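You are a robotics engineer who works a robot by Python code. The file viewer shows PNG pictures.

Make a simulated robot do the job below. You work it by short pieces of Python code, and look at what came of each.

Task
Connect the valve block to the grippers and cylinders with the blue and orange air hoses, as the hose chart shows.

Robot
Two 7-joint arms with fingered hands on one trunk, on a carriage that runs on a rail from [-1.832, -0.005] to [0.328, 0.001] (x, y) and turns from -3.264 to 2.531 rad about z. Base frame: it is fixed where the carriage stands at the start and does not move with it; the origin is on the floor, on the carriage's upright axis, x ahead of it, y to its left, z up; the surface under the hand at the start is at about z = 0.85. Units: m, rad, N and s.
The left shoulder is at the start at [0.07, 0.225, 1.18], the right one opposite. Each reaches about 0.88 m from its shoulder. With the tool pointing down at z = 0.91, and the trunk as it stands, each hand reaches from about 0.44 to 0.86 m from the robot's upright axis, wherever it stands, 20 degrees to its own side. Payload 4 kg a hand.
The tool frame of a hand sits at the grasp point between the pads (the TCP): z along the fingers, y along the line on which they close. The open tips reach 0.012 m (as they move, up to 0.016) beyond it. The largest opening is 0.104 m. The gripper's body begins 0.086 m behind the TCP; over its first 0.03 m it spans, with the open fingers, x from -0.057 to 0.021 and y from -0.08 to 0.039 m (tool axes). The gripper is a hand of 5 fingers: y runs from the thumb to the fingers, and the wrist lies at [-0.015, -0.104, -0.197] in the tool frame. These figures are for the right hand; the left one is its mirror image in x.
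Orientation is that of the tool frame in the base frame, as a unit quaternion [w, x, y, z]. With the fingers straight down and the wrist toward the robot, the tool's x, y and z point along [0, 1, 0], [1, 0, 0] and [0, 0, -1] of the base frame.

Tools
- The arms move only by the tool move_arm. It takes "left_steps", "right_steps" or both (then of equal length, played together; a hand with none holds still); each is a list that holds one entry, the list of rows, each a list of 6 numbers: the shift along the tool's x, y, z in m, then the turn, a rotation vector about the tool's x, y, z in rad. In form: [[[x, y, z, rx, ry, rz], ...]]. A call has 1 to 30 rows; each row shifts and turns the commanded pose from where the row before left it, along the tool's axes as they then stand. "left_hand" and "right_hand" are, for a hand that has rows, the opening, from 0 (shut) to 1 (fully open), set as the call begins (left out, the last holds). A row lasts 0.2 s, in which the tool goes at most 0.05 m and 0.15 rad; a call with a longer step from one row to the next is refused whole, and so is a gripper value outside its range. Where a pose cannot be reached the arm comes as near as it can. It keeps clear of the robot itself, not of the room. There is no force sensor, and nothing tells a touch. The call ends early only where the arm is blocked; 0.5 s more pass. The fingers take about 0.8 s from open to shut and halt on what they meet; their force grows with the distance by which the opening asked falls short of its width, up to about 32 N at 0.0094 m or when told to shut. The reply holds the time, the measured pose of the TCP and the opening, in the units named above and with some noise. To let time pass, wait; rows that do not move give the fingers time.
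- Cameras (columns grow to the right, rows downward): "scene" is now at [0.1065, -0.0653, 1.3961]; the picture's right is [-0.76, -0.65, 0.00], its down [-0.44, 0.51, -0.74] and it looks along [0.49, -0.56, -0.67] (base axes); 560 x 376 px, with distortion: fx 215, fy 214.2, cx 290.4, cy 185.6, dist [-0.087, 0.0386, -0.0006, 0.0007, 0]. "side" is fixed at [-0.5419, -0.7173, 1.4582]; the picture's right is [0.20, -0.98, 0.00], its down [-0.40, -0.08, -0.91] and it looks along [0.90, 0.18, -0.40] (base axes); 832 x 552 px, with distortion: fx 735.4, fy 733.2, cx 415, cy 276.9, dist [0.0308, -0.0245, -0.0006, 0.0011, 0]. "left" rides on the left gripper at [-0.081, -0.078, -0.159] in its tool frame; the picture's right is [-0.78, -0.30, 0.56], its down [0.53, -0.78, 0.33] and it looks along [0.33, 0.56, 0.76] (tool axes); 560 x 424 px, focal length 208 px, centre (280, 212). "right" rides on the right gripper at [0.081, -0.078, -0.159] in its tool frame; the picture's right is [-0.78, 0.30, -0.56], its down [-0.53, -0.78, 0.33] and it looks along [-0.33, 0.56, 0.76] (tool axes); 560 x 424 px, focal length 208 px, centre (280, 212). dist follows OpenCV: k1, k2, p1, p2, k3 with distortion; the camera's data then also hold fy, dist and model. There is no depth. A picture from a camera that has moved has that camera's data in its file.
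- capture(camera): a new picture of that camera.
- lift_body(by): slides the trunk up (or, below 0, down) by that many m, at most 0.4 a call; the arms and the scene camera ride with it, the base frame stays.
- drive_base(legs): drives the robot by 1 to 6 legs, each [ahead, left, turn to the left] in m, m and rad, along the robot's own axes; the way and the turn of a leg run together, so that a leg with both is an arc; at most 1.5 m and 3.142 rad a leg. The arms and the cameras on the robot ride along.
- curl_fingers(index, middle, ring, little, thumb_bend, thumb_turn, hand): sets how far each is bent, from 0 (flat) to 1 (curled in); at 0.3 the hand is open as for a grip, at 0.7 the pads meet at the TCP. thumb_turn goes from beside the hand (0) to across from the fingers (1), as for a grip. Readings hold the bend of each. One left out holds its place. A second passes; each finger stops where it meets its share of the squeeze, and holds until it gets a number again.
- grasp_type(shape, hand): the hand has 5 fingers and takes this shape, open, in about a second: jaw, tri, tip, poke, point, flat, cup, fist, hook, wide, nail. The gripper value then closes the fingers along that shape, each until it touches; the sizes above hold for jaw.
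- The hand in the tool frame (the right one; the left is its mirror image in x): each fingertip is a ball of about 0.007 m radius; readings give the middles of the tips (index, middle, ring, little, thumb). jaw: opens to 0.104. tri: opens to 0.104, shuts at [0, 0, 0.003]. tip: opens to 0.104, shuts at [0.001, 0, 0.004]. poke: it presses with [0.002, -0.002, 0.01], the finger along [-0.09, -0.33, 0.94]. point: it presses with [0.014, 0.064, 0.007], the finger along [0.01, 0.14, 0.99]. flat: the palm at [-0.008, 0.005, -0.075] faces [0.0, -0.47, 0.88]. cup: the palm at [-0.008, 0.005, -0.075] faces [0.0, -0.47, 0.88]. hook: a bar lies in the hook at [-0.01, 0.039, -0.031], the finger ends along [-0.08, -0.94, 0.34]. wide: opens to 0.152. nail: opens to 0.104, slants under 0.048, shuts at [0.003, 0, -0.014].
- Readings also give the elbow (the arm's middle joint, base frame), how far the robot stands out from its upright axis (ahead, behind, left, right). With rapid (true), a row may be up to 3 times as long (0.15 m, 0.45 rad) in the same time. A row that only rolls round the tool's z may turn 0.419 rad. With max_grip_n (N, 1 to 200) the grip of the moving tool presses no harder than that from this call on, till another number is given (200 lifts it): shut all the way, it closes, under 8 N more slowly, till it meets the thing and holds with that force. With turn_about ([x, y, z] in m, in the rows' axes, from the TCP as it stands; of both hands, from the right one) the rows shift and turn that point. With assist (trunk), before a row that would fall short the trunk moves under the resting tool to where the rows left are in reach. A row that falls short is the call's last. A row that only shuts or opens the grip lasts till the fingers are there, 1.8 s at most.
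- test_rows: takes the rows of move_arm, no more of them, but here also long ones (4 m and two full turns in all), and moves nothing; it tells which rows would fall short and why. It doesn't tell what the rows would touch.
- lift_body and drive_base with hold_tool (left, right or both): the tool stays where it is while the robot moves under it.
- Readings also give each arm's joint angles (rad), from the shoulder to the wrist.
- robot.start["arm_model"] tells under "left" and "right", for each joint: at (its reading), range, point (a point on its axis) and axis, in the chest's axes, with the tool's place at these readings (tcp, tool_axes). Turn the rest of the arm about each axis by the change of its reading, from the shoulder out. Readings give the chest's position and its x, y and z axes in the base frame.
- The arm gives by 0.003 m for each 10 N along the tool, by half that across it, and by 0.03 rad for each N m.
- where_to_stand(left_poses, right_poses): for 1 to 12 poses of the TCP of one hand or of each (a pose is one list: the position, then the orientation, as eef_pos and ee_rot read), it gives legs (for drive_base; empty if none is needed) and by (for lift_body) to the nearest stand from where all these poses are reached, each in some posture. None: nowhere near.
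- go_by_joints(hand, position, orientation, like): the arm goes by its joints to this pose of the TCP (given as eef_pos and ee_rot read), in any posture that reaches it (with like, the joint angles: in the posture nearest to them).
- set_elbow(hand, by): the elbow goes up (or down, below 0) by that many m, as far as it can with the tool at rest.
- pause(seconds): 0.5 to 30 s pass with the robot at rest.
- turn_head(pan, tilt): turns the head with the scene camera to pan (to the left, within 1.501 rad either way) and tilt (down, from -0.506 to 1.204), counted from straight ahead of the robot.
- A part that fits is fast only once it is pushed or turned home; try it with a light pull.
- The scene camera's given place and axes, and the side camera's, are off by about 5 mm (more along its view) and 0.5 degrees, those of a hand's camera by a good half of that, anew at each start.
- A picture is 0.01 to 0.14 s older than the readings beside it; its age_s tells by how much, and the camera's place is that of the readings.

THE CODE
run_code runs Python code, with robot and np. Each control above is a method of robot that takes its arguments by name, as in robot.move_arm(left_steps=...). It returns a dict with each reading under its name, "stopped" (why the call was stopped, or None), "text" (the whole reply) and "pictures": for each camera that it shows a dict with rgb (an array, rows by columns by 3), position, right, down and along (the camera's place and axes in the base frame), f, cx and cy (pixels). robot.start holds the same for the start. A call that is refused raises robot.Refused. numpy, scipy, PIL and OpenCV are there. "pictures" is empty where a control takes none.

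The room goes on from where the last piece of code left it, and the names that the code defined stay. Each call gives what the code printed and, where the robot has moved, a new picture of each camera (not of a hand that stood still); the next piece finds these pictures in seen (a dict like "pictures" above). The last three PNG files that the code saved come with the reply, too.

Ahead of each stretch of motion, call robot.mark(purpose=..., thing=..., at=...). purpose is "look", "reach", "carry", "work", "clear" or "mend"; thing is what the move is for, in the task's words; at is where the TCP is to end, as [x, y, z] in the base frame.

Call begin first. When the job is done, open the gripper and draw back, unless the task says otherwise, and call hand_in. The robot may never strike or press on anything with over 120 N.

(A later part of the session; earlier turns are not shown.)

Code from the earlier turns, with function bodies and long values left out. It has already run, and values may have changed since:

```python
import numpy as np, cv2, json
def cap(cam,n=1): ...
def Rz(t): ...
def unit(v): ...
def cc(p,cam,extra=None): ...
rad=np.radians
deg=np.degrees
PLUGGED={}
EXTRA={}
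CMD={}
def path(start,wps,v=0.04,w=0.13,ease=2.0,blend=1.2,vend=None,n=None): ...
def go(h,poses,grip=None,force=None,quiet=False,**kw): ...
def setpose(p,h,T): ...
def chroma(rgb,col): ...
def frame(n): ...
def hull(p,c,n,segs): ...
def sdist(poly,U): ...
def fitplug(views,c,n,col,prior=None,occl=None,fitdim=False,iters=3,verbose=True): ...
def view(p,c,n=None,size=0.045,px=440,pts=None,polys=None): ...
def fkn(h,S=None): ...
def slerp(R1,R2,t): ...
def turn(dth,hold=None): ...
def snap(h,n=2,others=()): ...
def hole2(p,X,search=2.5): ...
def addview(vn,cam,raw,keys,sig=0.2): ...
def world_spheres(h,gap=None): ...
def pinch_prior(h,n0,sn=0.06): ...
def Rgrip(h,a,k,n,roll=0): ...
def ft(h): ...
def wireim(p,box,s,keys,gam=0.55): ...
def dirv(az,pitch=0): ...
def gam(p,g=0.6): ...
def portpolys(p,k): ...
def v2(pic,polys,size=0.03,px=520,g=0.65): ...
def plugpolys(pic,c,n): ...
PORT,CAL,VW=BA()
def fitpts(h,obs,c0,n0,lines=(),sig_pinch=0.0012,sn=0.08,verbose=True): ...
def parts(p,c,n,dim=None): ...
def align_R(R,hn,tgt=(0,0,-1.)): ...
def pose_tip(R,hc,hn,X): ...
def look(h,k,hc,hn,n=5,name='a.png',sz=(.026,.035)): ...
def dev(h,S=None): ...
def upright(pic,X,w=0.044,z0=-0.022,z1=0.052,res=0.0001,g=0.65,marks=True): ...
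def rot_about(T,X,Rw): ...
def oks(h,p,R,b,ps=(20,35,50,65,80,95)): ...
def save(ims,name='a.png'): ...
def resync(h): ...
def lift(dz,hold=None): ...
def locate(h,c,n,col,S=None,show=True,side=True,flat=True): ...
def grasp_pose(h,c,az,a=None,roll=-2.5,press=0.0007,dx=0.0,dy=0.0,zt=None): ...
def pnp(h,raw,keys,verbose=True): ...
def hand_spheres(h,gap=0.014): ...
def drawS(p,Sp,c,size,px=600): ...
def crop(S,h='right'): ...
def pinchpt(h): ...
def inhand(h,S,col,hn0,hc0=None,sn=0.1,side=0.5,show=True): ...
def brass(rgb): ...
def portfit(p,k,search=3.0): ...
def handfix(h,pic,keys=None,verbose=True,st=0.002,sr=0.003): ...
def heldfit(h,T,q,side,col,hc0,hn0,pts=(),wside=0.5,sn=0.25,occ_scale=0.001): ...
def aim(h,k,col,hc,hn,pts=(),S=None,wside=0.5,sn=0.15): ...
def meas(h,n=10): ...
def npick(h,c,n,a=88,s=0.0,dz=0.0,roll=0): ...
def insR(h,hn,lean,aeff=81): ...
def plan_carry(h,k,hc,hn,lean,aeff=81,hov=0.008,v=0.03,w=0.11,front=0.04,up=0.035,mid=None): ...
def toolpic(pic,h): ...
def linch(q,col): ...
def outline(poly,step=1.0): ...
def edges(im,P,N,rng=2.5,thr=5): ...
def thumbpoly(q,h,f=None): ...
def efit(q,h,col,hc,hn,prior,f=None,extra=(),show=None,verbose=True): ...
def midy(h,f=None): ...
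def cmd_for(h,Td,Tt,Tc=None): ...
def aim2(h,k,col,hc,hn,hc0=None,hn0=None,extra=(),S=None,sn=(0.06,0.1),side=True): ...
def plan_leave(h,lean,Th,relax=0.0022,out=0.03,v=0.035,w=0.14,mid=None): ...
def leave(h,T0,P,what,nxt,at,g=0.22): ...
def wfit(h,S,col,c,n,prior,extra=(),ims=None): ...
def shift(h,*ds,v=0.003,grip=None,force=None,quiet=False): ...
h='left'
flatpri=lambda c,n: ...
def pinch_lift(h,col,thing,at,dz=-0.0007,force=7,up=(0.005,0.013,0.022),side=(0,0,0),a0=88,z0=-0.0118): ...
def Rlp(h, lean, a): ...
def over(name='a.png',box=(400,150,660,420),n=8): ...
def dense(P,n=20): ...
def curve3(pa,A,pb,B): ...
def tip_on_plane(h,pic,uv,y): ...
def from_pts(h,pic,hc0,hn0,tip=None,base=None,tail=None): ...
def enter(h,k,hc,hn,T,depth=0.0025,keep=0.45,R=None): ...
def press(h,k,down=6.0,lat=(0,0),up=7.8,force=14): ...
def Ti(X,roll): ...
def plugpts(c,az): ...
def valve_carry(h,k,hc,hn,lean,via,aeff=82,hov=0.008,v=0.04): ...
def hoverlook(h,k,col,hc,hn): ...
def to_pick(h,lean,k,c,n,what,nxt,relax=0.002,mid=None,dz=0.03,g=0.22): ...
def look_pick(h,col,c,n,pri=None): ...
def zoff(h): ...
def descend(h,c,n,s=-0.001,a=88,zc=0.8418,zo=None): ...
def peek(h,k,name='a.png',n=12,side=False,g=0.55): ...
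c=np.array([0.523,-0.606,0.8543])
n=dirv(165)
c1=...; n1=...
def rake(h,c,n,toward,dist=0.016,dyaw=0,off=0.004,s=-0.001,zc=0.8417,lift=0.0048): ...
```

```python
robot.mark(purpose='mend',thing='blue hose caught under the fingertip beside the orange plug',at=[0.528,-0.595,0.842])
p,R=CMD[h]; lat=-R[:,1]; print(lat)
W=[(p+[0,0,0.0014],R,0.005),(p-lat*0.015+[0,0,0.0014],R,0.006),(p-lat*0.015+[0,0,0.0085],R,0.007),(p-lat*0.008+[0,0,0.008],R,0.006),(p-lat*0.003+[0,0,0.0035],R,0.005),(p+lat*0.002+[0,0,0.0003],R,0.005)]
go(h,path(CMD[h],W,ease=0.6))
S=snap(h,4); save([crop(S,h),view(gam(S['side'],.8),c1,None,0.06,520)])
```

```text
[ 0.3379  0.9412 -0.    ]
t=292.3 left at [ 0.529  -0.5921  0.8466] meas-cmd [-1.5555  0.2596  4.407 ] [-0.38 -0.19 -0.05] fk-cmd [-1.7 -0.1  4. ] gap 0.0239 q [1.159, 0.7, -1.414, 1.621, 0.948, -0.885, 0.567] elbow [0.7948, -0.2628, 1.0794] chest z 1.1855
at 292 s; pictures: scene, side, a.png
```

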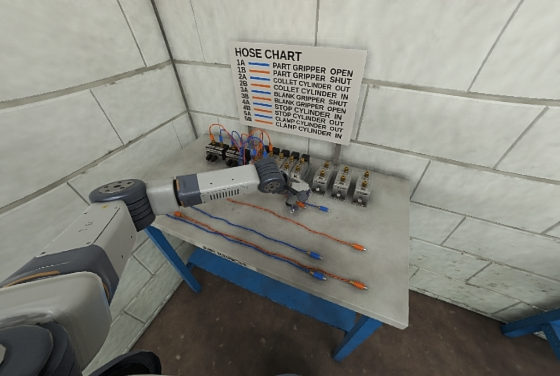

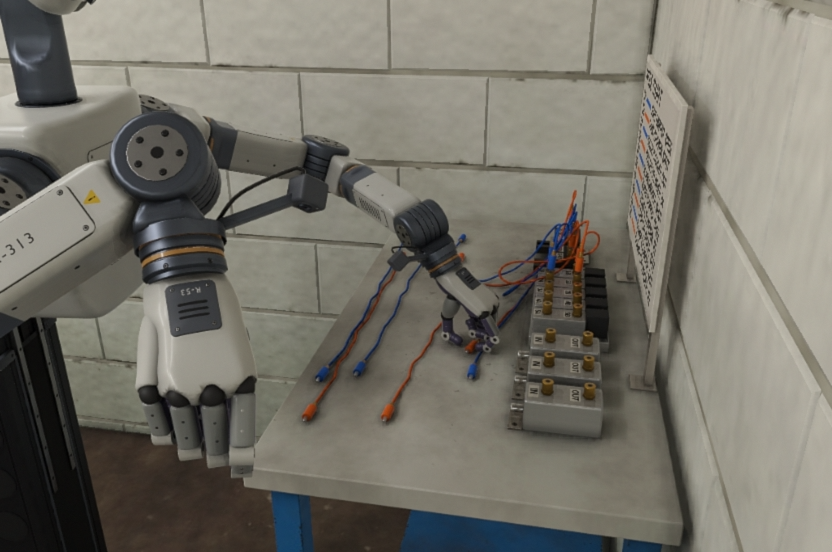

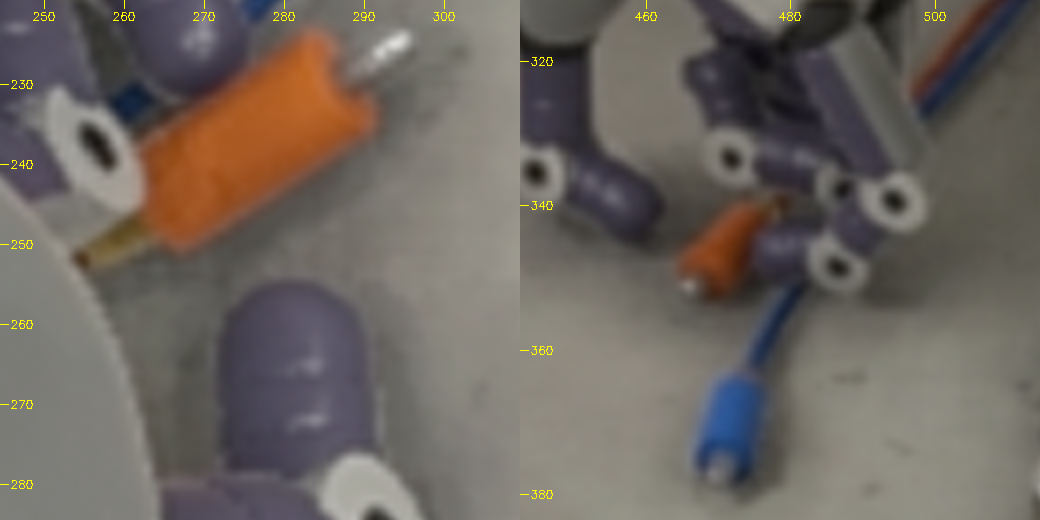

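```python
p,R=CMD[h]; R2=Rz(rad(-5))@R
W=[(p+[0,0,0.0080],R,0.008),(p+lat*0.014+[0,0,0.0078],slerp(R,R2,0.7),0.006),(p+lat*0.021+[0,0,0.0055],R2,0.006),(p+lat*0.022+[0,0,0.0],R2,0.005)]
go(h,path(CMD[h],W,ease=0.6))
S=snap(h,4); save([crop(S,h),view(gam(S['side'],.8),c1+[0,0.02,0],None,0.06,520)])
```

```text
t=294.2 left at [ 0.5371 -0.5701  0.8434] meas-cmd [-0.8903  1.554   1.207 ] [-0.16 -0.32 -0.07] fk-cmd [-2.1  0.2  2.4] gap 0.0226 q [1.147, 0.761, -1.417, 1.681, 1.005, -0.853, 0.463] elbow [0.8082, -0.2452, 1.0826] chest z 1.1855
at 294 s; pictures: scene, left, side, a.png
```

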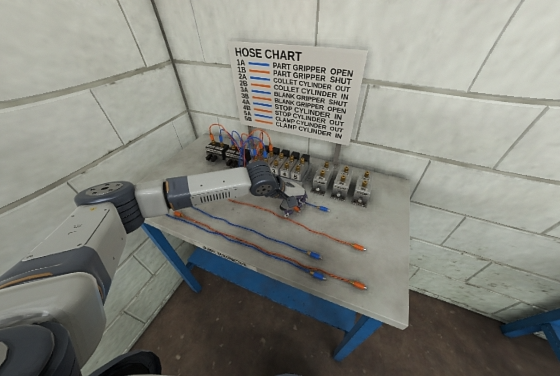

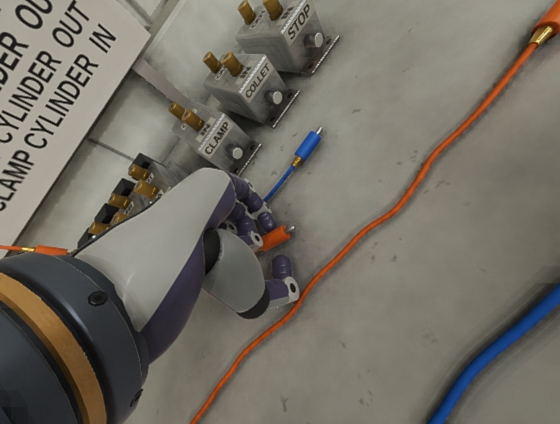

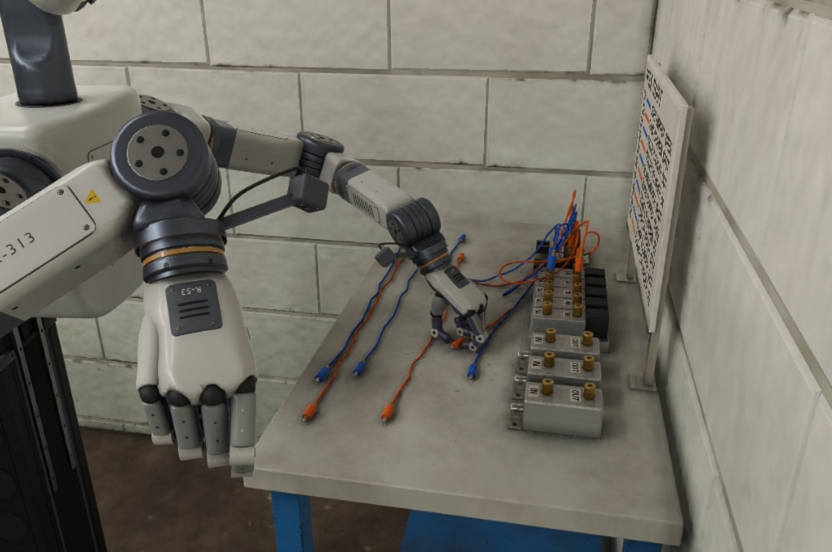

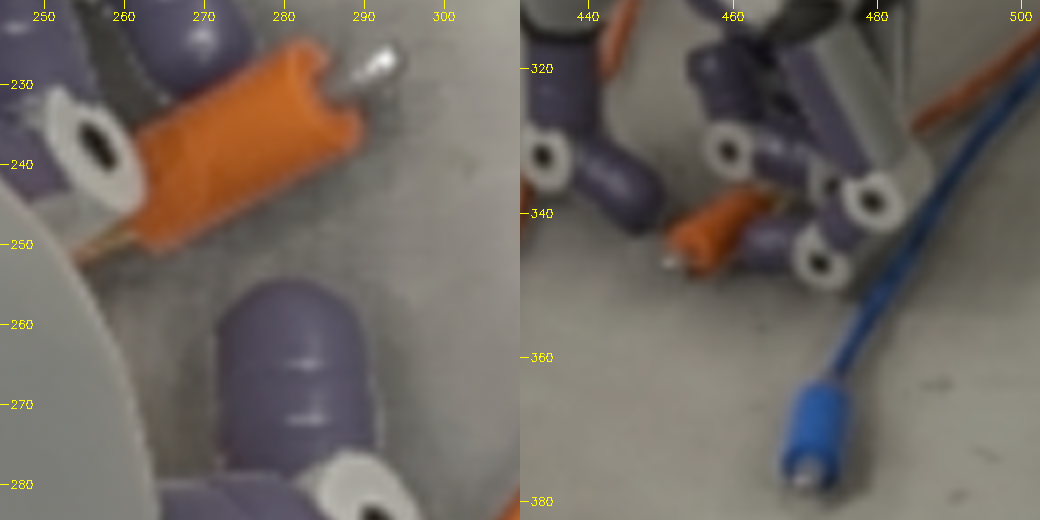

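```python
hc0,hn0,HC,HN=pinch_lift(h,'o','orange hose from BLANK GRIPPER OPEN to valve port 3B',PORT['3B']+[0.01,-0.01,0.03],dz=0.0003,z0=-0.0123)
```

```text
t=295.6 left at [ 0.5382 -0.5716  0.8418] meas-cmd [ 0.2097  0.054  -0.693 ] [-0.16 -0.32 -0.07] fk-cmd [-2.1  0.7  1.2] gap 0.0096 q [1.147, 0.761, -1.419, 1.681, 1.005, -0.853, 0.463] elbow [0.8096, -0.2414, 1.0801] chest z 1.1854
 tips idx [ -2.9   9.8 -13.7] mid [  9.3  -4.7 -51.4] thumb [ -3.1 -13.  -15.6] bend [0.75, 0.96, 0.98, 0.99, 0.5, 1.0]
 in hand mm [ -3.4   0.3 -12.7] n [-0.999 -0.042  0.029] a 88.3 tip [-25.9  -0.7 -12.1] fat [0.04 0.  ] pts 48 7 rms 0.32
t=296.6 left at [ 0.537  -0.5715  0.8641] meas-cmd [-0.9903  0.154  -0.393 ] [-0.16 -0.32 -0.07] fk-cmd [-2.8  1.3  0.7] gap 0.0079 q [1.176, 0.771, -1.4, 1.709, 1.035, -0.895, 0.461] elbow [0.8142, -0.2453, 1.0901] chest z 1.1854
 tips idx [ -4.6  10.1 -13.6] mid [  9.2  -3.8 -59.1] thumb [ -2.  -12.9 -14.8] bend [0.75, 1.0, 1.0, 1.0, 0.5, 1.0]
 in hand mm [ -3.2   0.1 -11.9] n [-0.997 -0.072  0.024] a 88.6 tip [-25.6  -1.5 -11.3] fat [ 0.02 -0.2 ] pts 48 7 rms 0.11
at 297 s; pictures: scene, left, side, a.png
```

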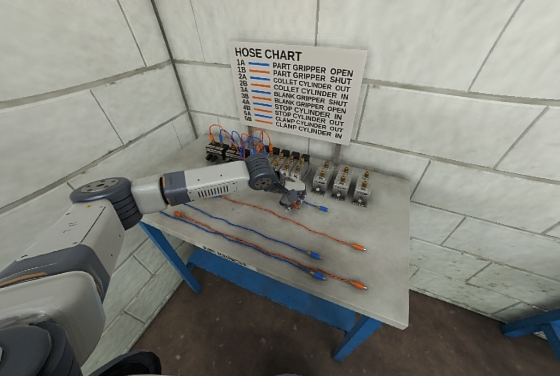

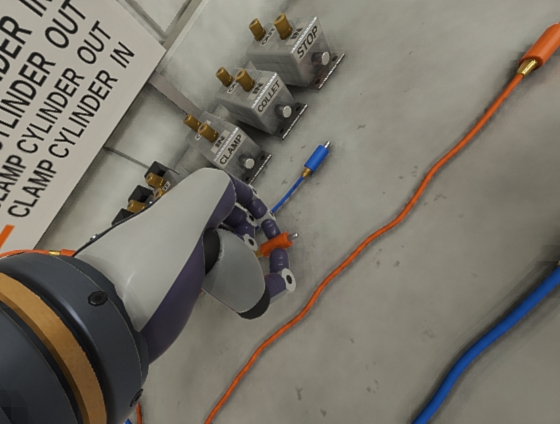

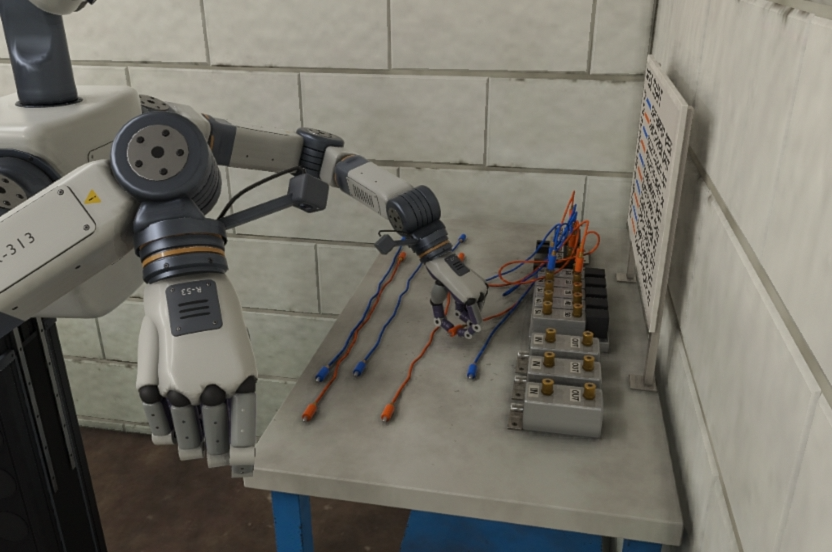

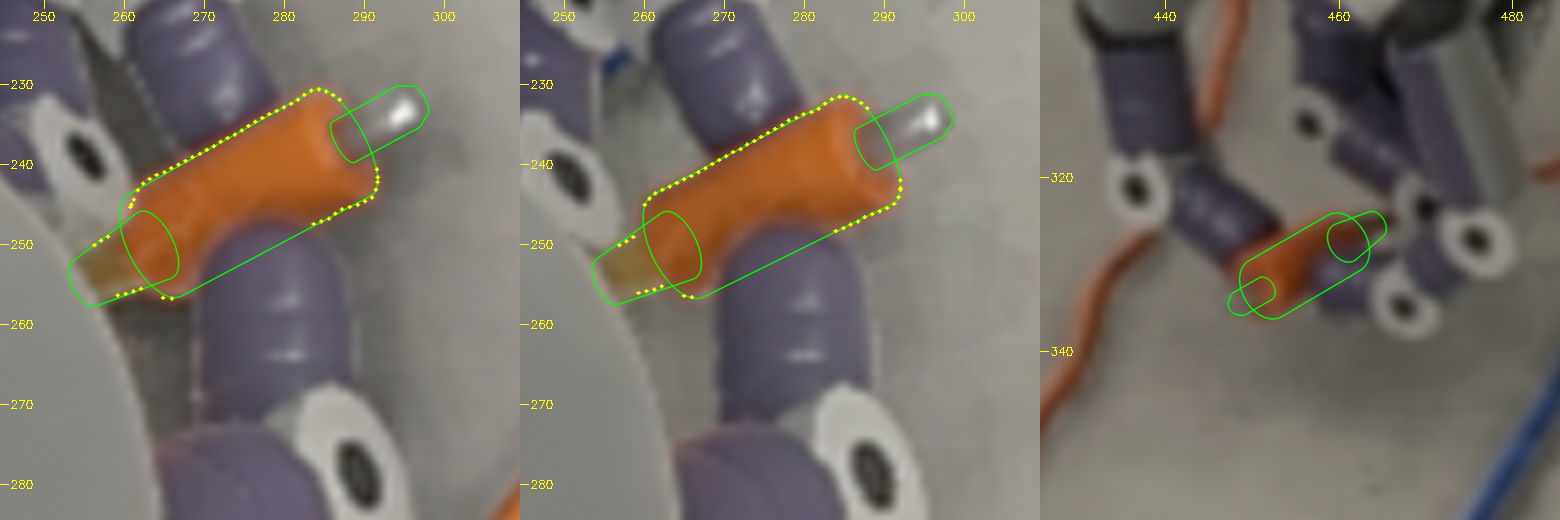

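```python
HC=HC+np.array([-0.0003,-0.0005,-0.0007])
EXTRA['b4']=plugpts((0.447,-0.608),175)
P=valve_carry(h,'3B',HC,HN,144,[(np.array([0.585,-0.595,0.925]),Rlp(h,152,22)),(np.array([0.635,-0.675,0.99]),Rlp(h,146,62))],aeff=81,v=0.03)
go(h,P,grip=0,force=8); ft(h)
S=hoverlook(h,'3B','o',HC,HN); sd,sc=over('b.png')
```

```text
seat [(0.0059, 'table', 'cam'), (0.0104, '4B', 'index'), (0.0105, '3A', 'thumb'), (0.0128, '2A', 'thumb')]
20 rows; clearance [((0.0191, '2A', 'thumb'), 19), ((0.0193, '2A', 'thumb'), 18), ((0.0205, '2A', 'thumb'), 17)]
every row is in reach
left fingertips at the last pose, as now bent (base frame): [[0.663, -0.773, 0.951], [0.637, -0.737, 0.969], [0.636, -0.732, 0.986], [0.634, -0.73, 0.999], [0.676, -0.754, 0.951]]
t=301.2 left at [ 0.6808 -0.7735  0.9518] meas-cmd [-1.684   0.3561  0.5446] [ 0.06 -0.12  0.06] fk-cmd [-0.5 -0.2  0.4] gap 0.0072 q [1.283, 0.487, -1.691, 1.176, -0.305, -0.908, 0.51] elbow [0.7388, -0.3136, 1.1012] chest z 1.1863
 tips idx [ -4.6  10.1 -13.6] mid [  9.2  -3.8 -59.1] thumb [ -3.2 -12.9 -14.9] bend [0.75, 1.0, 1.0, 1.0, 0.5, 1.0]
handfix [-1.8  1.2  0. ] [ 0.02 -0.01  0.03] [('3A', [-0.3, 0.2]), ('4A', [0.3, -0.3]), ('5A', [-0.2, -0.0]), ('3B', [0.1, 0.1]), ('4B', [0.1, -0.1])]
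 in hand mm [ -1.2  -0.2 -12.2] n [-0.931 -0.201 -0.304] a 108.1 tip [-22.2  -4.8 -19. ] fat [-0.35 -0.1 ] pts 40 5 rms 0.26
 fit tip px [291.2 236.1]
at 301 s; pictures: scene, left, side, a.png, b.png
```

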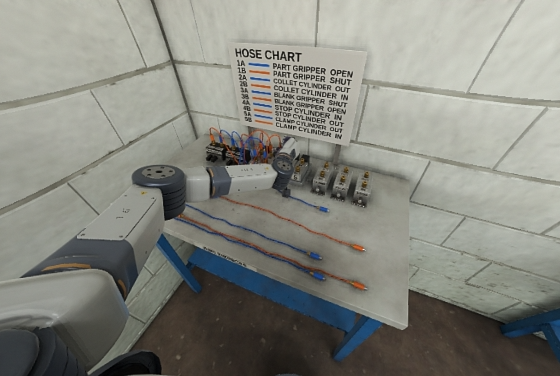

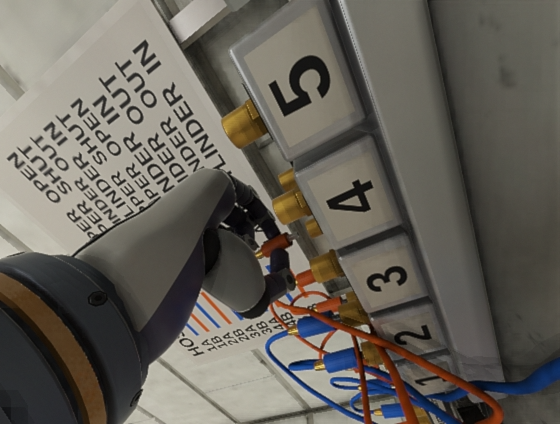

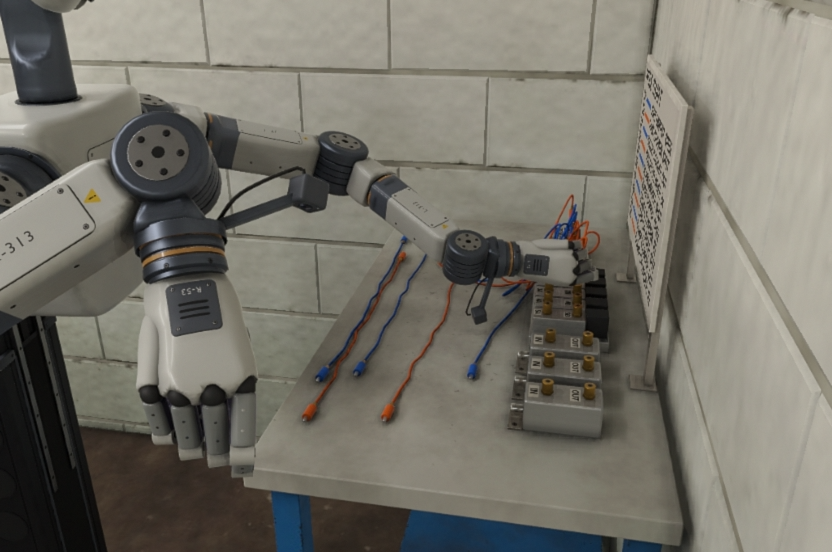

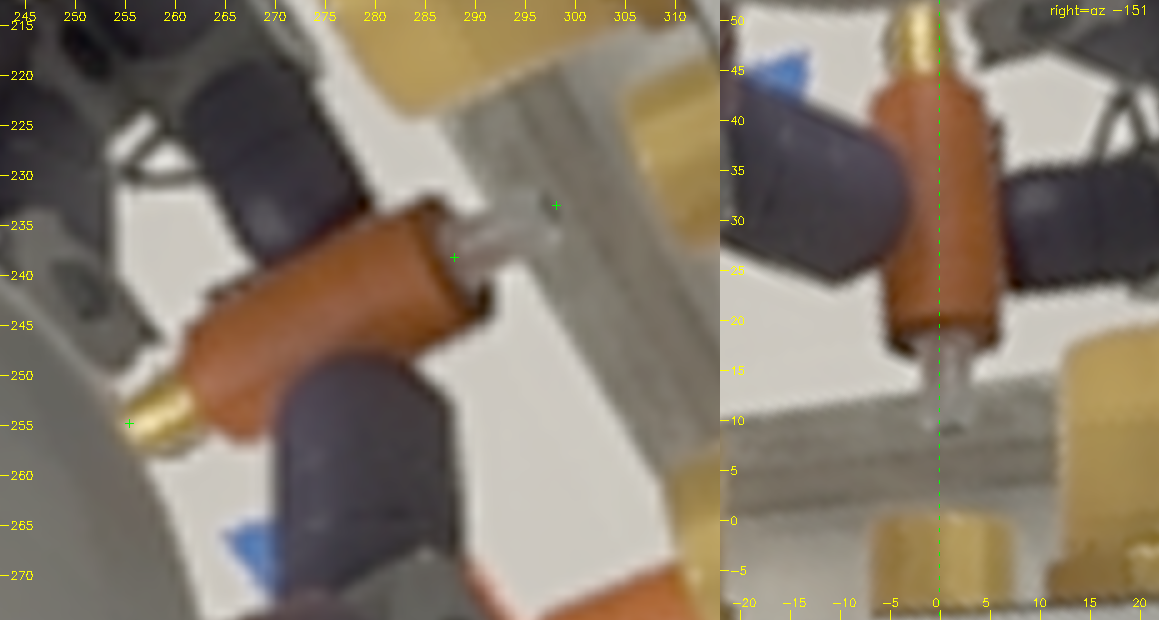

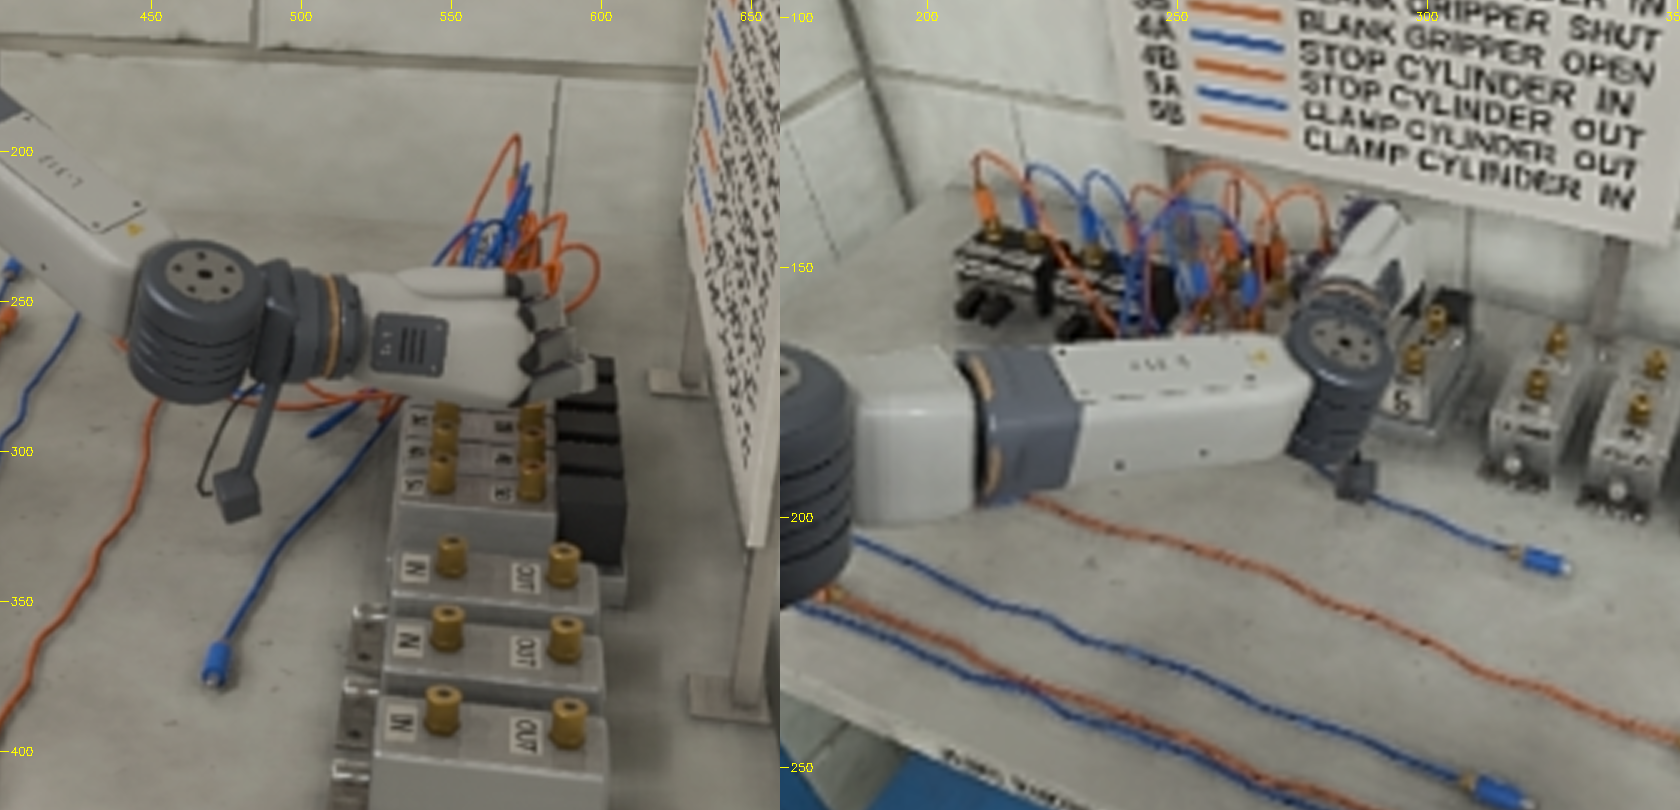

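```python
hc2,hn2=from_pts(h,S[h],HC,unit(HN+[0,0.01,0]),(298.0,233.8),(288.0,238.6),(254.8,255.8))
robot.mark(purpose='work',thing='orange hose plug into valve port 3B',at=[0.681,-0.773,0.935])
enter(h,'3B',hc2,hn2,S['T'],keep=0.35); S=peek(h,'3B')
```

```text
in hand [ -2.9  -0.4 -11.5] [-0.997 -0.061  0.042] a 87.6 len err mm 0.6
 tip-port [-0.7  0.2  8.4] tilt 6.6 az 149.0
t=302.8 left at [ 0.6807 -0.7718  0.9412] meas-cmd [-1.0679  1.4011  1.654 ] [ 0.06 -0.12  0.06] fk-cmd [-1.5  0.7  0.8] gap 0.0072 q [1.262, 0.478, -1.689, 1.161, -0.328, -0.908, 0.529] elbow [0.7364, -0.3141, 1.093] chest z 1.1863
 handfix [-2.1  1.2  1.5]
at 303 s; pictures: scene, left, side, a.png
```

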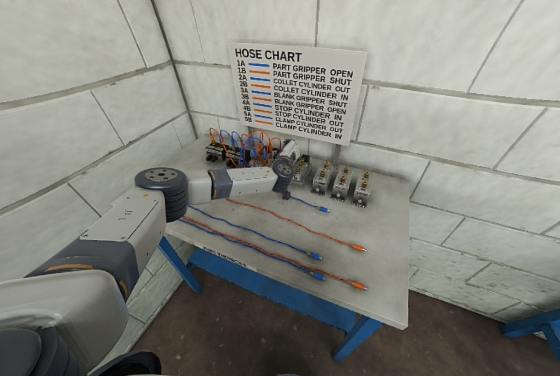

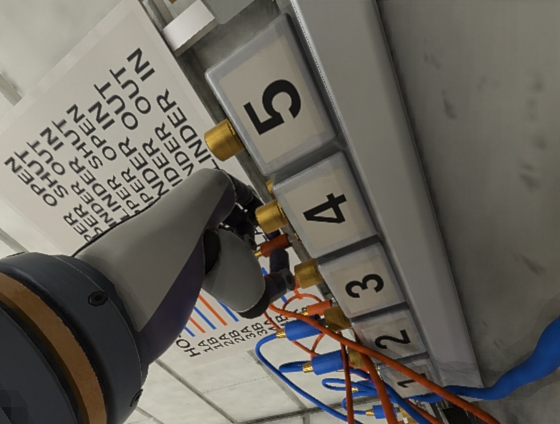

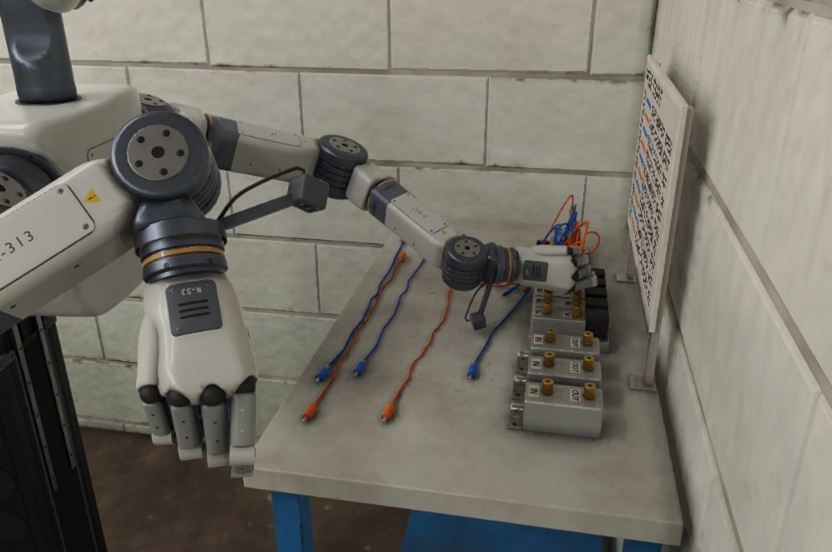

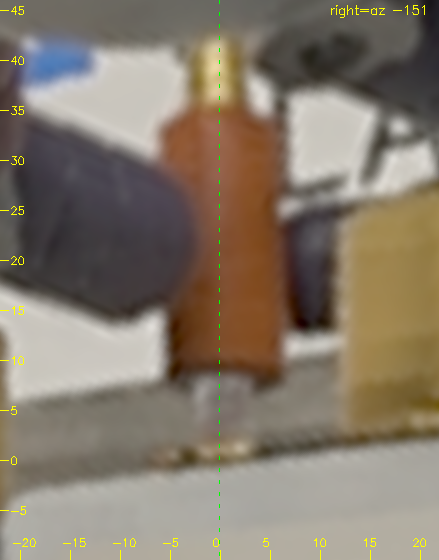

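```python
S=press(h,'3B',down=6.3,lat=(0,0),up=7.6)
```

```text
t=304.0 left at [ 0.6798 -0.7719  0.9366] meas-cmd [-1.9679  1.3011  3.354 ] [-0.25 -0.02  0.09] fk-cmd [-2.2  2.   3.5] gap 0.0066 q [1.253, 0.473, -1.688, 1.147, -0.342, -0.902, 0.539] elbow [0.7328, -0.3139, 1.0894] chest z 1.1866
 handfix [-2.3  1.7  3.3]
t=305.0 left at [ 0.6816 -0.7717  0.9396] meas-cmd [-0.1679  1.5011 -1.246 ] [ 0.1  -0.04  0.19] fk-cmd [-1.   1.6 -2. ] gap 0.0064 q [1.279, 0.478, -1.719, 1.162, -0.314, -0.911, 0.543] elbow [0.7365, -0.3148, 1.0906] chest z 1.1849
 tips idx [ -3.6   9.1 -14.2] mid [  9.2  -3.8 -59.1] thumb [ -2.3 -12.4 -14.8] bend [0.75, 1.0, 1.0, 1.0, 0.5, 1.0]
 handfix [-1.6  1.5 -2. ]
at 305 s; pictures: scene, side, a.png
```

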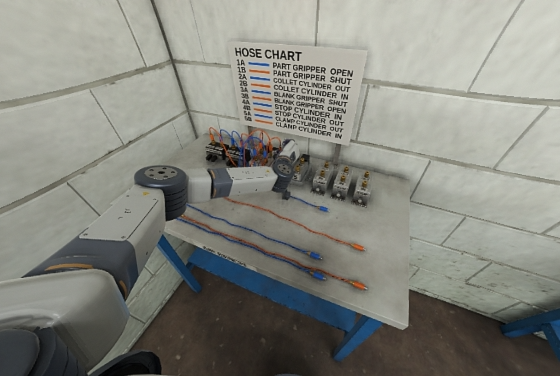

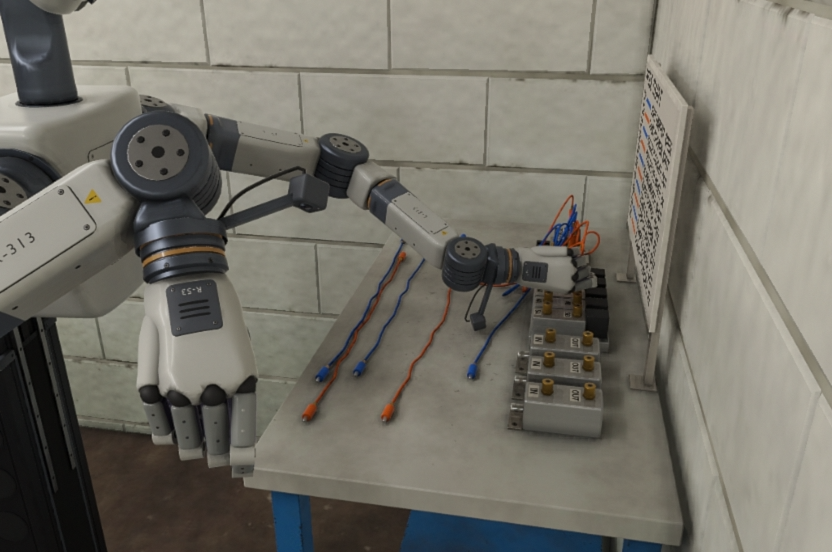

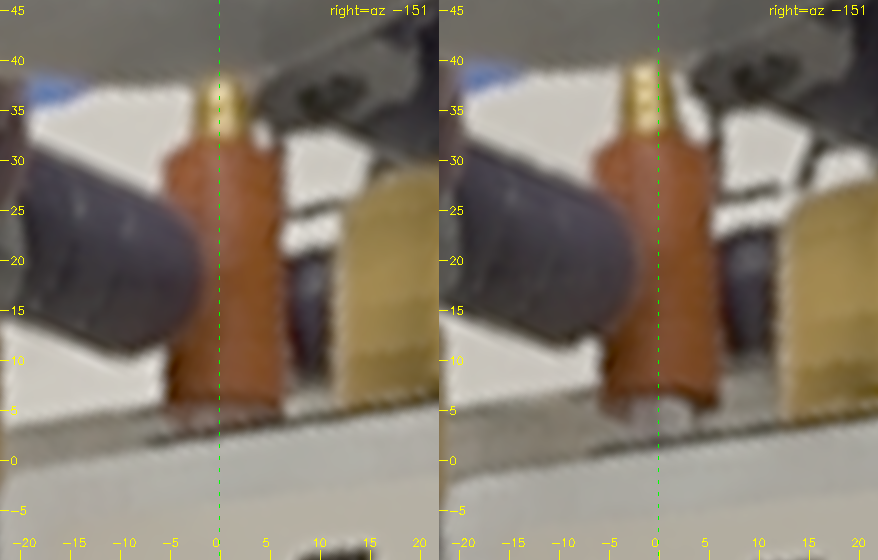

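```python
PLUGGED['3B']='o'; EXTRA.clear()
sd=cc(cap('side',10),'side',VW['side']); c,n=fitplug([(sd,1)],np.array([0.449,-0.608,0.8543]),dirv(174),'b',prior=flatpri)
if to_pick(h,144,'3B',c,n,'orange hose plug in valve port 3B','near plug of the blue hose from BLANK GRIPPER SHUT',relax=0.002,mid=(0.52,-0.645,0.965)):
    c1,n1,S=look_pick(h,'b',c,n); sd,sc=over('b.png')
```

```text
plug [ 0.4509 -0.6086  0.8542] [-1.     -0.0047  0.0032] az -179.7 sd mm [1.3  0.22 0.5 ] deg [1.3 0.6] rms 0.11 
16 [((0.0082, 'table', 'cam'), 0), ((0.0147, 'table', 'cam'), 1)] every row is in reach
left fingertips at the last pose, as now bent (base frame): [[0.449, -0.617, 0.884], [0.463, -0.60
t=310.6 left at [ 0.4522 -0.6085  0.871 ] meas-cmd [-1.0383  0.614   1.045 ] [ 0.12 -0.4   0.19] fk-cmd [-1.4  1.7  0.1] gap 0.0237 q [1.031, 0.412, -1.18, 1.604, 0.576, -1.318, 0.967] elbow [0.7148, -0.2977, 1.0269] chest z 1.1851
plug [ 0.4472 -0.6102  0.8543] az 178.8 pitch 0.0
plug [ 0.4472 -0.6102  0.8543] az 178.8 pitch 0.0
at 311 s; pictures: scene, left, side, a.png, b.png
```

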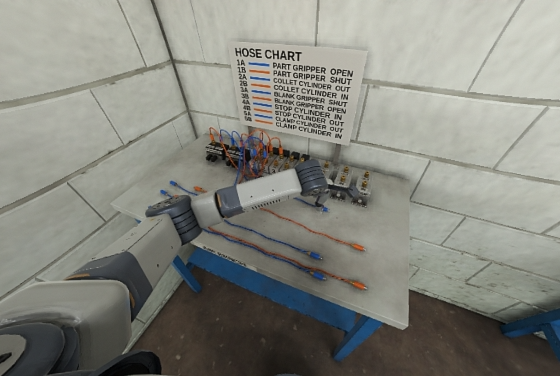

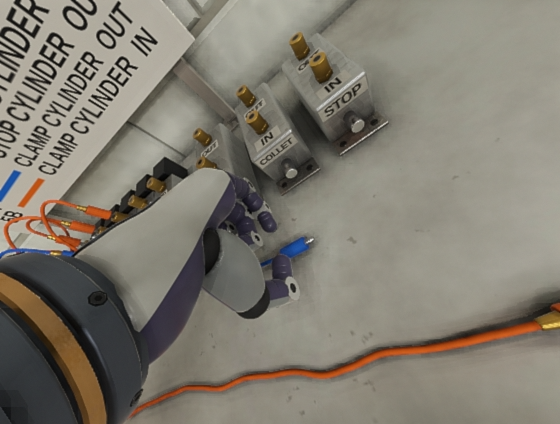

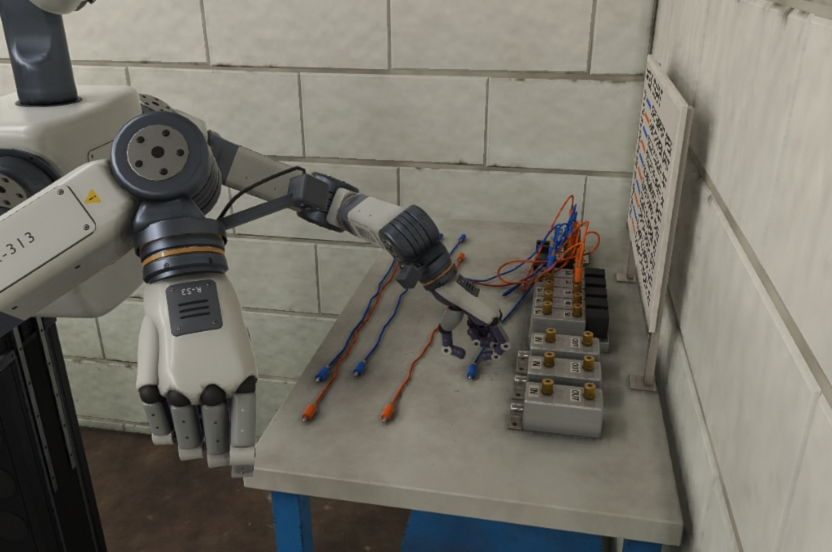

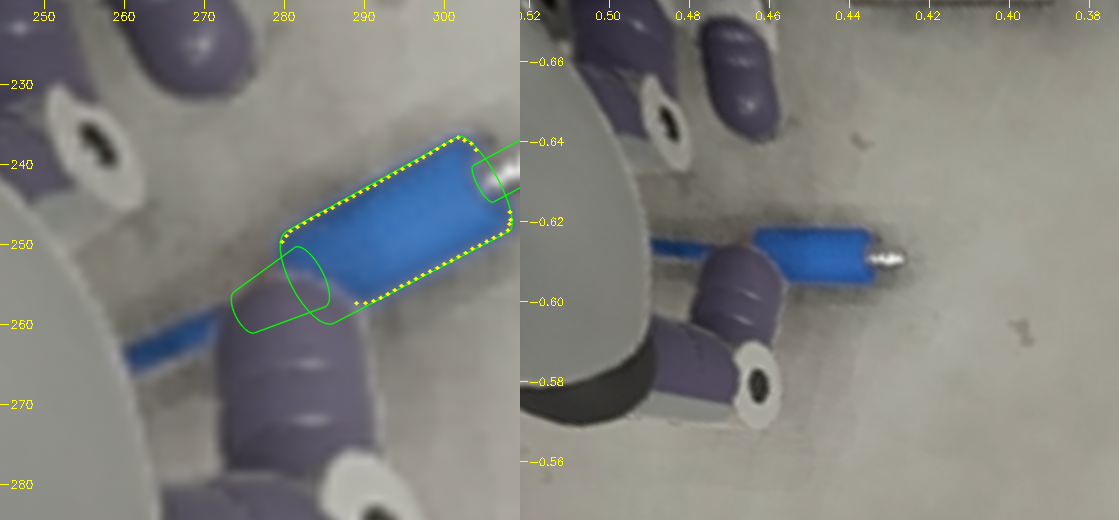

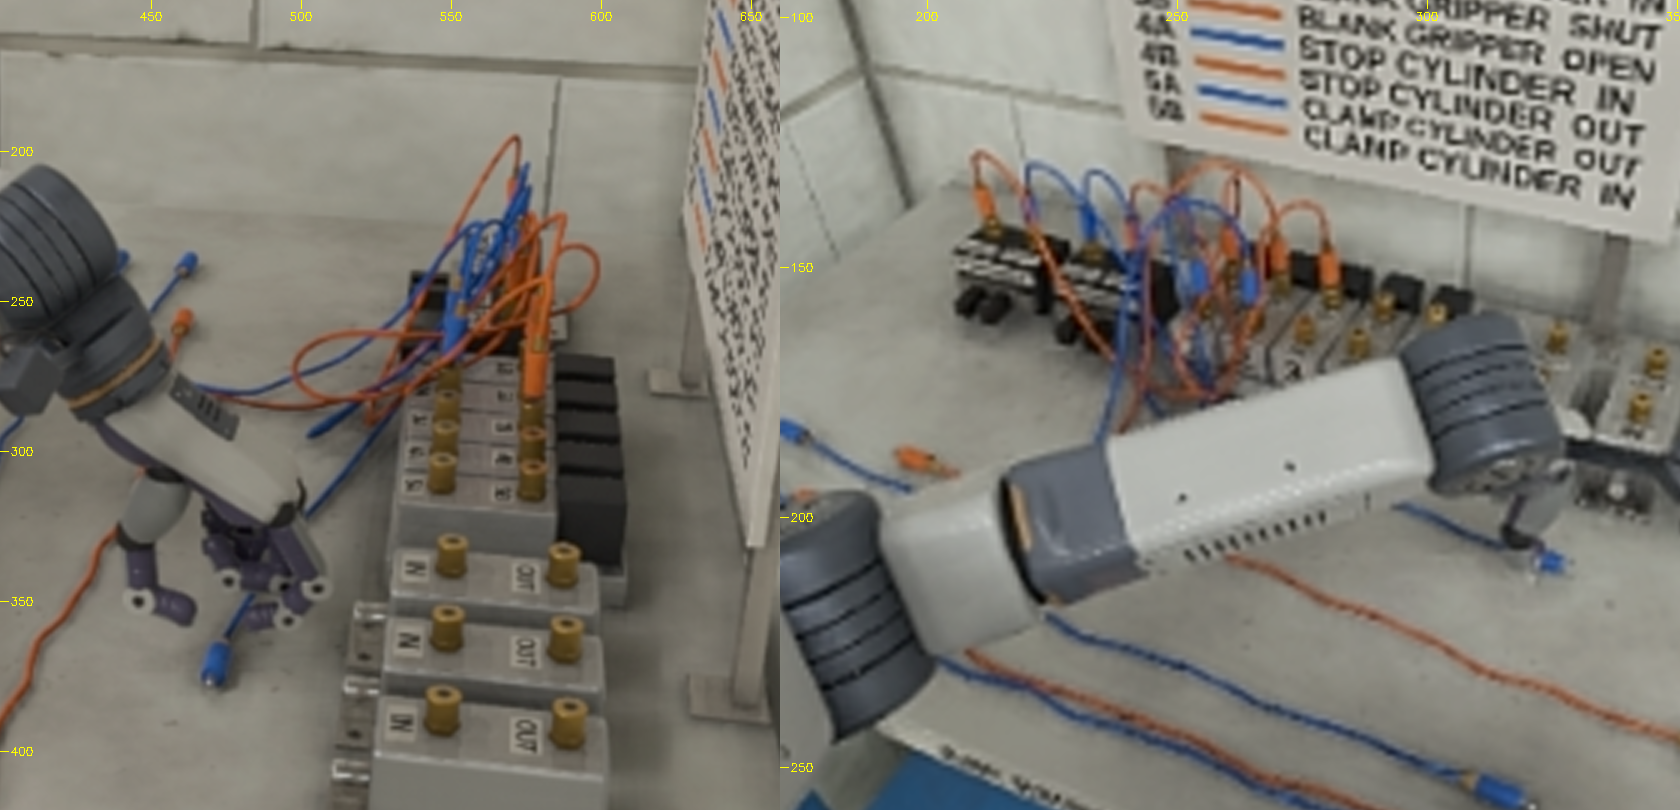

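```python
descend(h,c1,n1,s=-0.0015)
hc0,hn0,HC,HN=pinch_lift(h,'b','blue hose from BLANK GRIPPER SHUT to valve port 3A',PORT['3A']+[0.01,-0.01,0.03],dz=0,z0=-0.0126)
```

```text
t=311.7 left at [ 0.4501 -0.6107  0.843 ] meas-cmd [-0.8787  0.0744  1.5994] [-0.02 -0.05  0.24] fk-cmd [-1.   0.9  1.1] gap 0.0237 q [0.991, 0.405, -1.194, 1.562, 0.546, -1.244, 0.949] elbow [0.7096, -0.2923, 1.0156] chest z 1.1851
t=313.0 left at [ 0.4502 -0.6105  0.8429] meas-cmd [-0.7787  0.2744  1.4994] [-0.02 -0.05  0.24] fk-cmd [-1.5  1.1  1.6] gap 0.0097 q [0.991, 0.405, -1.194, 1.564, 0.545, -1.244, 0.949] elbow [0.7096, -0.2923, 1.0156] chest z 1.1851
 tips idx [ -3.7   9.6 -14.1] mid [  9.3  -3.7 -49.8] thumb [ -3.  -12.8 -16.5] bend [0.75, 0.95, 0.97, 0.98, 0.5, 1.0]
 in hand mm [ -4.4   0.2 -12.7] n [-0.998 -0.058  0.025] a 88.5 tip [-26.9  -1.1 -12.1] fat [-0.34  0.23] pts 47 5 rms 0.25
t=314.2 left at [ 0.4487 -0.6098  0.8625] meas-cmd [-2.2787  0.9744 -0.9006] [ 0.1  -0.05  0.24] fk-cmd [-2.5  1.4 -0.6] gap 0.0078 q [1.028, 0.414, -1.194, 1.592, 0.581, -1.281, 0.955] elbow [0.7157, -0.2969, 1.0304] chest z 1.1849
 tips idx [ -2.7  10.5 -14.1] mid [  8.9  -2.  -59.3] thumb [ -1.7 -12.6 -15.1] bend [0.74, 1.0, 1.0, 1.0, 0.5, 1.0]
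 in hand mm [ -3.7   0.1 -12. ] n [-0.997 -0.066  0.028] a 88.4 tip [-26.2  -1.3 -11.3] fat [-0.32  0.05] pts 47 5 rms 0.1
at 314 s; pictures: scene, left, side, a.png
```

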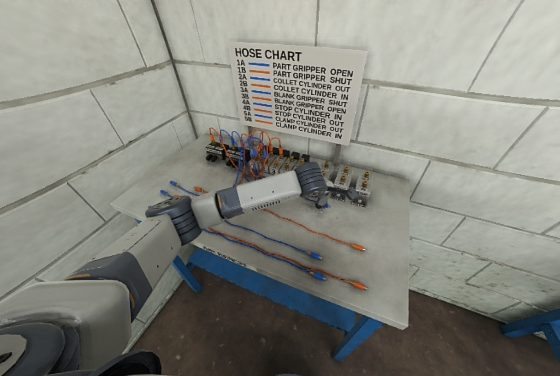

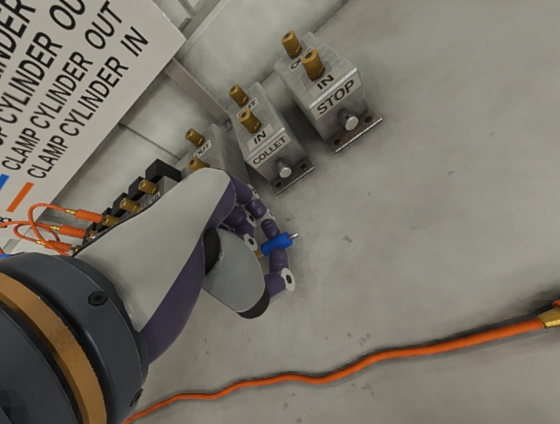

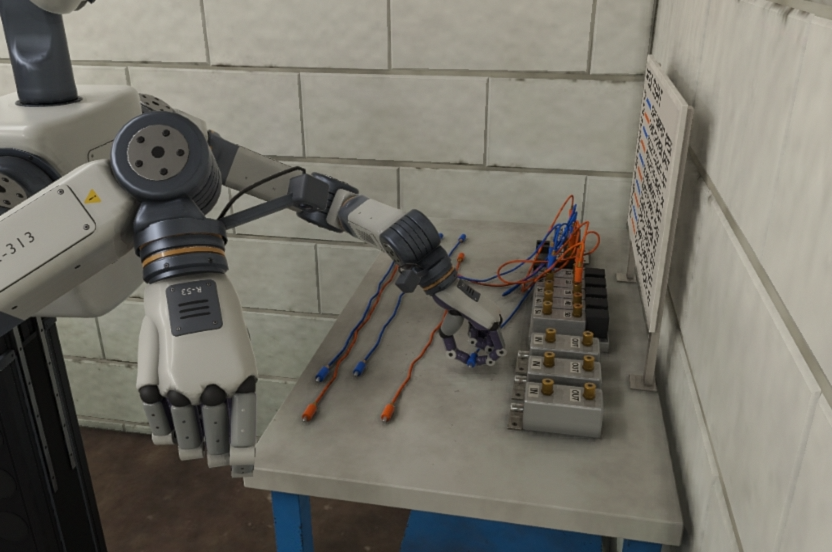

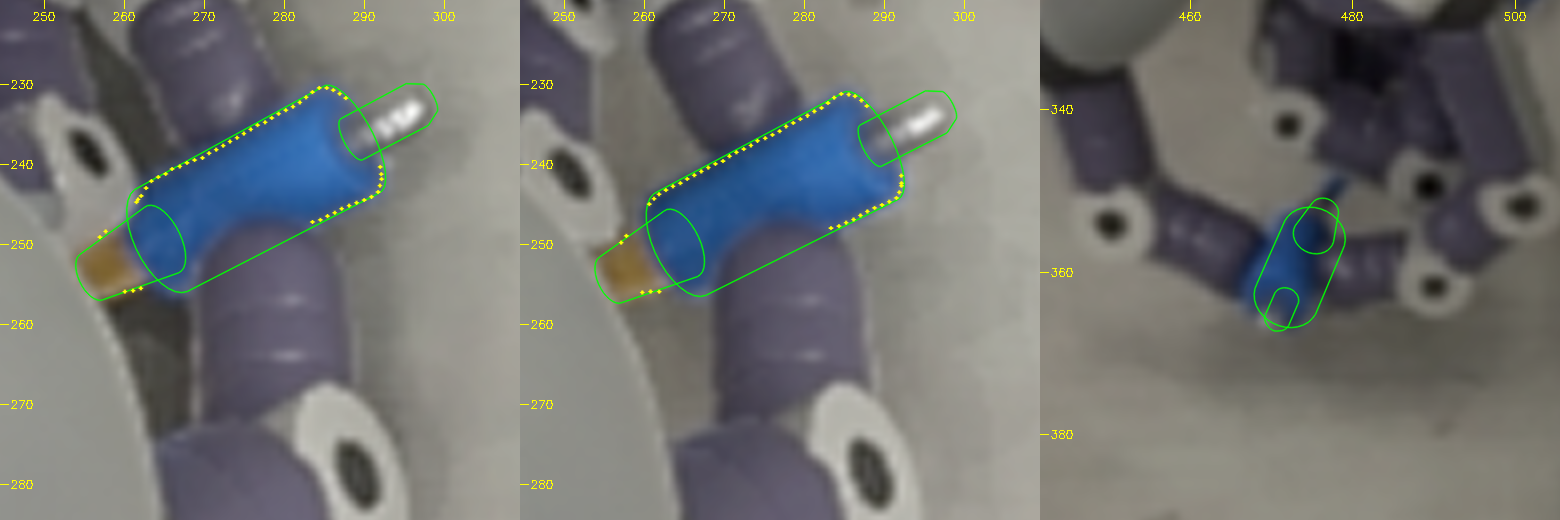

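```python
HC=HC+np.array([-0.0003,-0.0005,-0.0007])
P=valve_carry(h,'3A',HC,HN,150,[(np.array([0.50,-0.595,0.92]),Rlp(h,175,18)),(np.array([0.60,-0.61,0.985]),Rlp(h,162,55)),(np.array([0.655,-0.66,1.005]),Rlp(h,153,74))],aeff=80.5,v=0.035)
go(h,P,grip=0,force=8); ft(h)
S=hoverlook(h,'3A','b',HC,HN); sd,sc=over('b.png')
```

```text
seat [(0.0084, 'table', 'cam'), (0.0117, '4A', 'index'), (0.0145, '3B', 'index'), (0.0154, '5A', 'index')]
21 rows; clearance [((0.0174, '3B', 'index'), 20), ((0.0183, '3B', 'index'), 19), ((0.0219, '3B', 'index'), 18)]
every row is in reach
left fingertips at the last pose, as now bent (base frame): [[0.665, -0.725, 0.952], [0.634, -0.692, 0.97], [0.634, -0.686, 0.987], [0.632, -0.684, 0.999], [0.675, -0.704, 0.952]]
t=318.8 left at [ 0.6816 -0.7236  0.9513] meas-cmd [-1.8752  0.0738 -0.3546] [-0.07 -0.15 -0.02] fk-cmd [-0.9  0.2 -0.3] gap 0.0077 q [1.307, 0.557, -1.744, 1.393, -0.23, -1.148, 0.485] elbow [0.7568, -0.3029, 1.1031] chest z 1.1838
 tips idx [ -2.7  10.5 -14.1] mid [  8.9  -2.  -59.3] thumb [ -1.9 -12.2 -16. ] bend [0.74, 1.0, 1.0, 1.0, 0.5, 1.0]
handfix [-1.6  1.  -0.8] [-0.16 -0.17  0.04] [('3A', [0.3, 0.0]), ('4A', [0.9, -0.4]), ('5A', [0.3, -0.4]), ('2B', [-0.5, 0.4]), ('3B', [-0.5, 0.4]), ('4B', [-0.7, -0.1])]
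 in hand mm [ -4.3  -0.2 -13.1] n [-0.997 -0.073 -0.009] a 90.5 tip [-26.7  -1.9 -13.3] fat [-0.5  -0.29] pts 42 1 rms 0.27
 fit tip px [298.1 232. ]
at 319 s; pictures: scene, left, side, a.png, b.png
```

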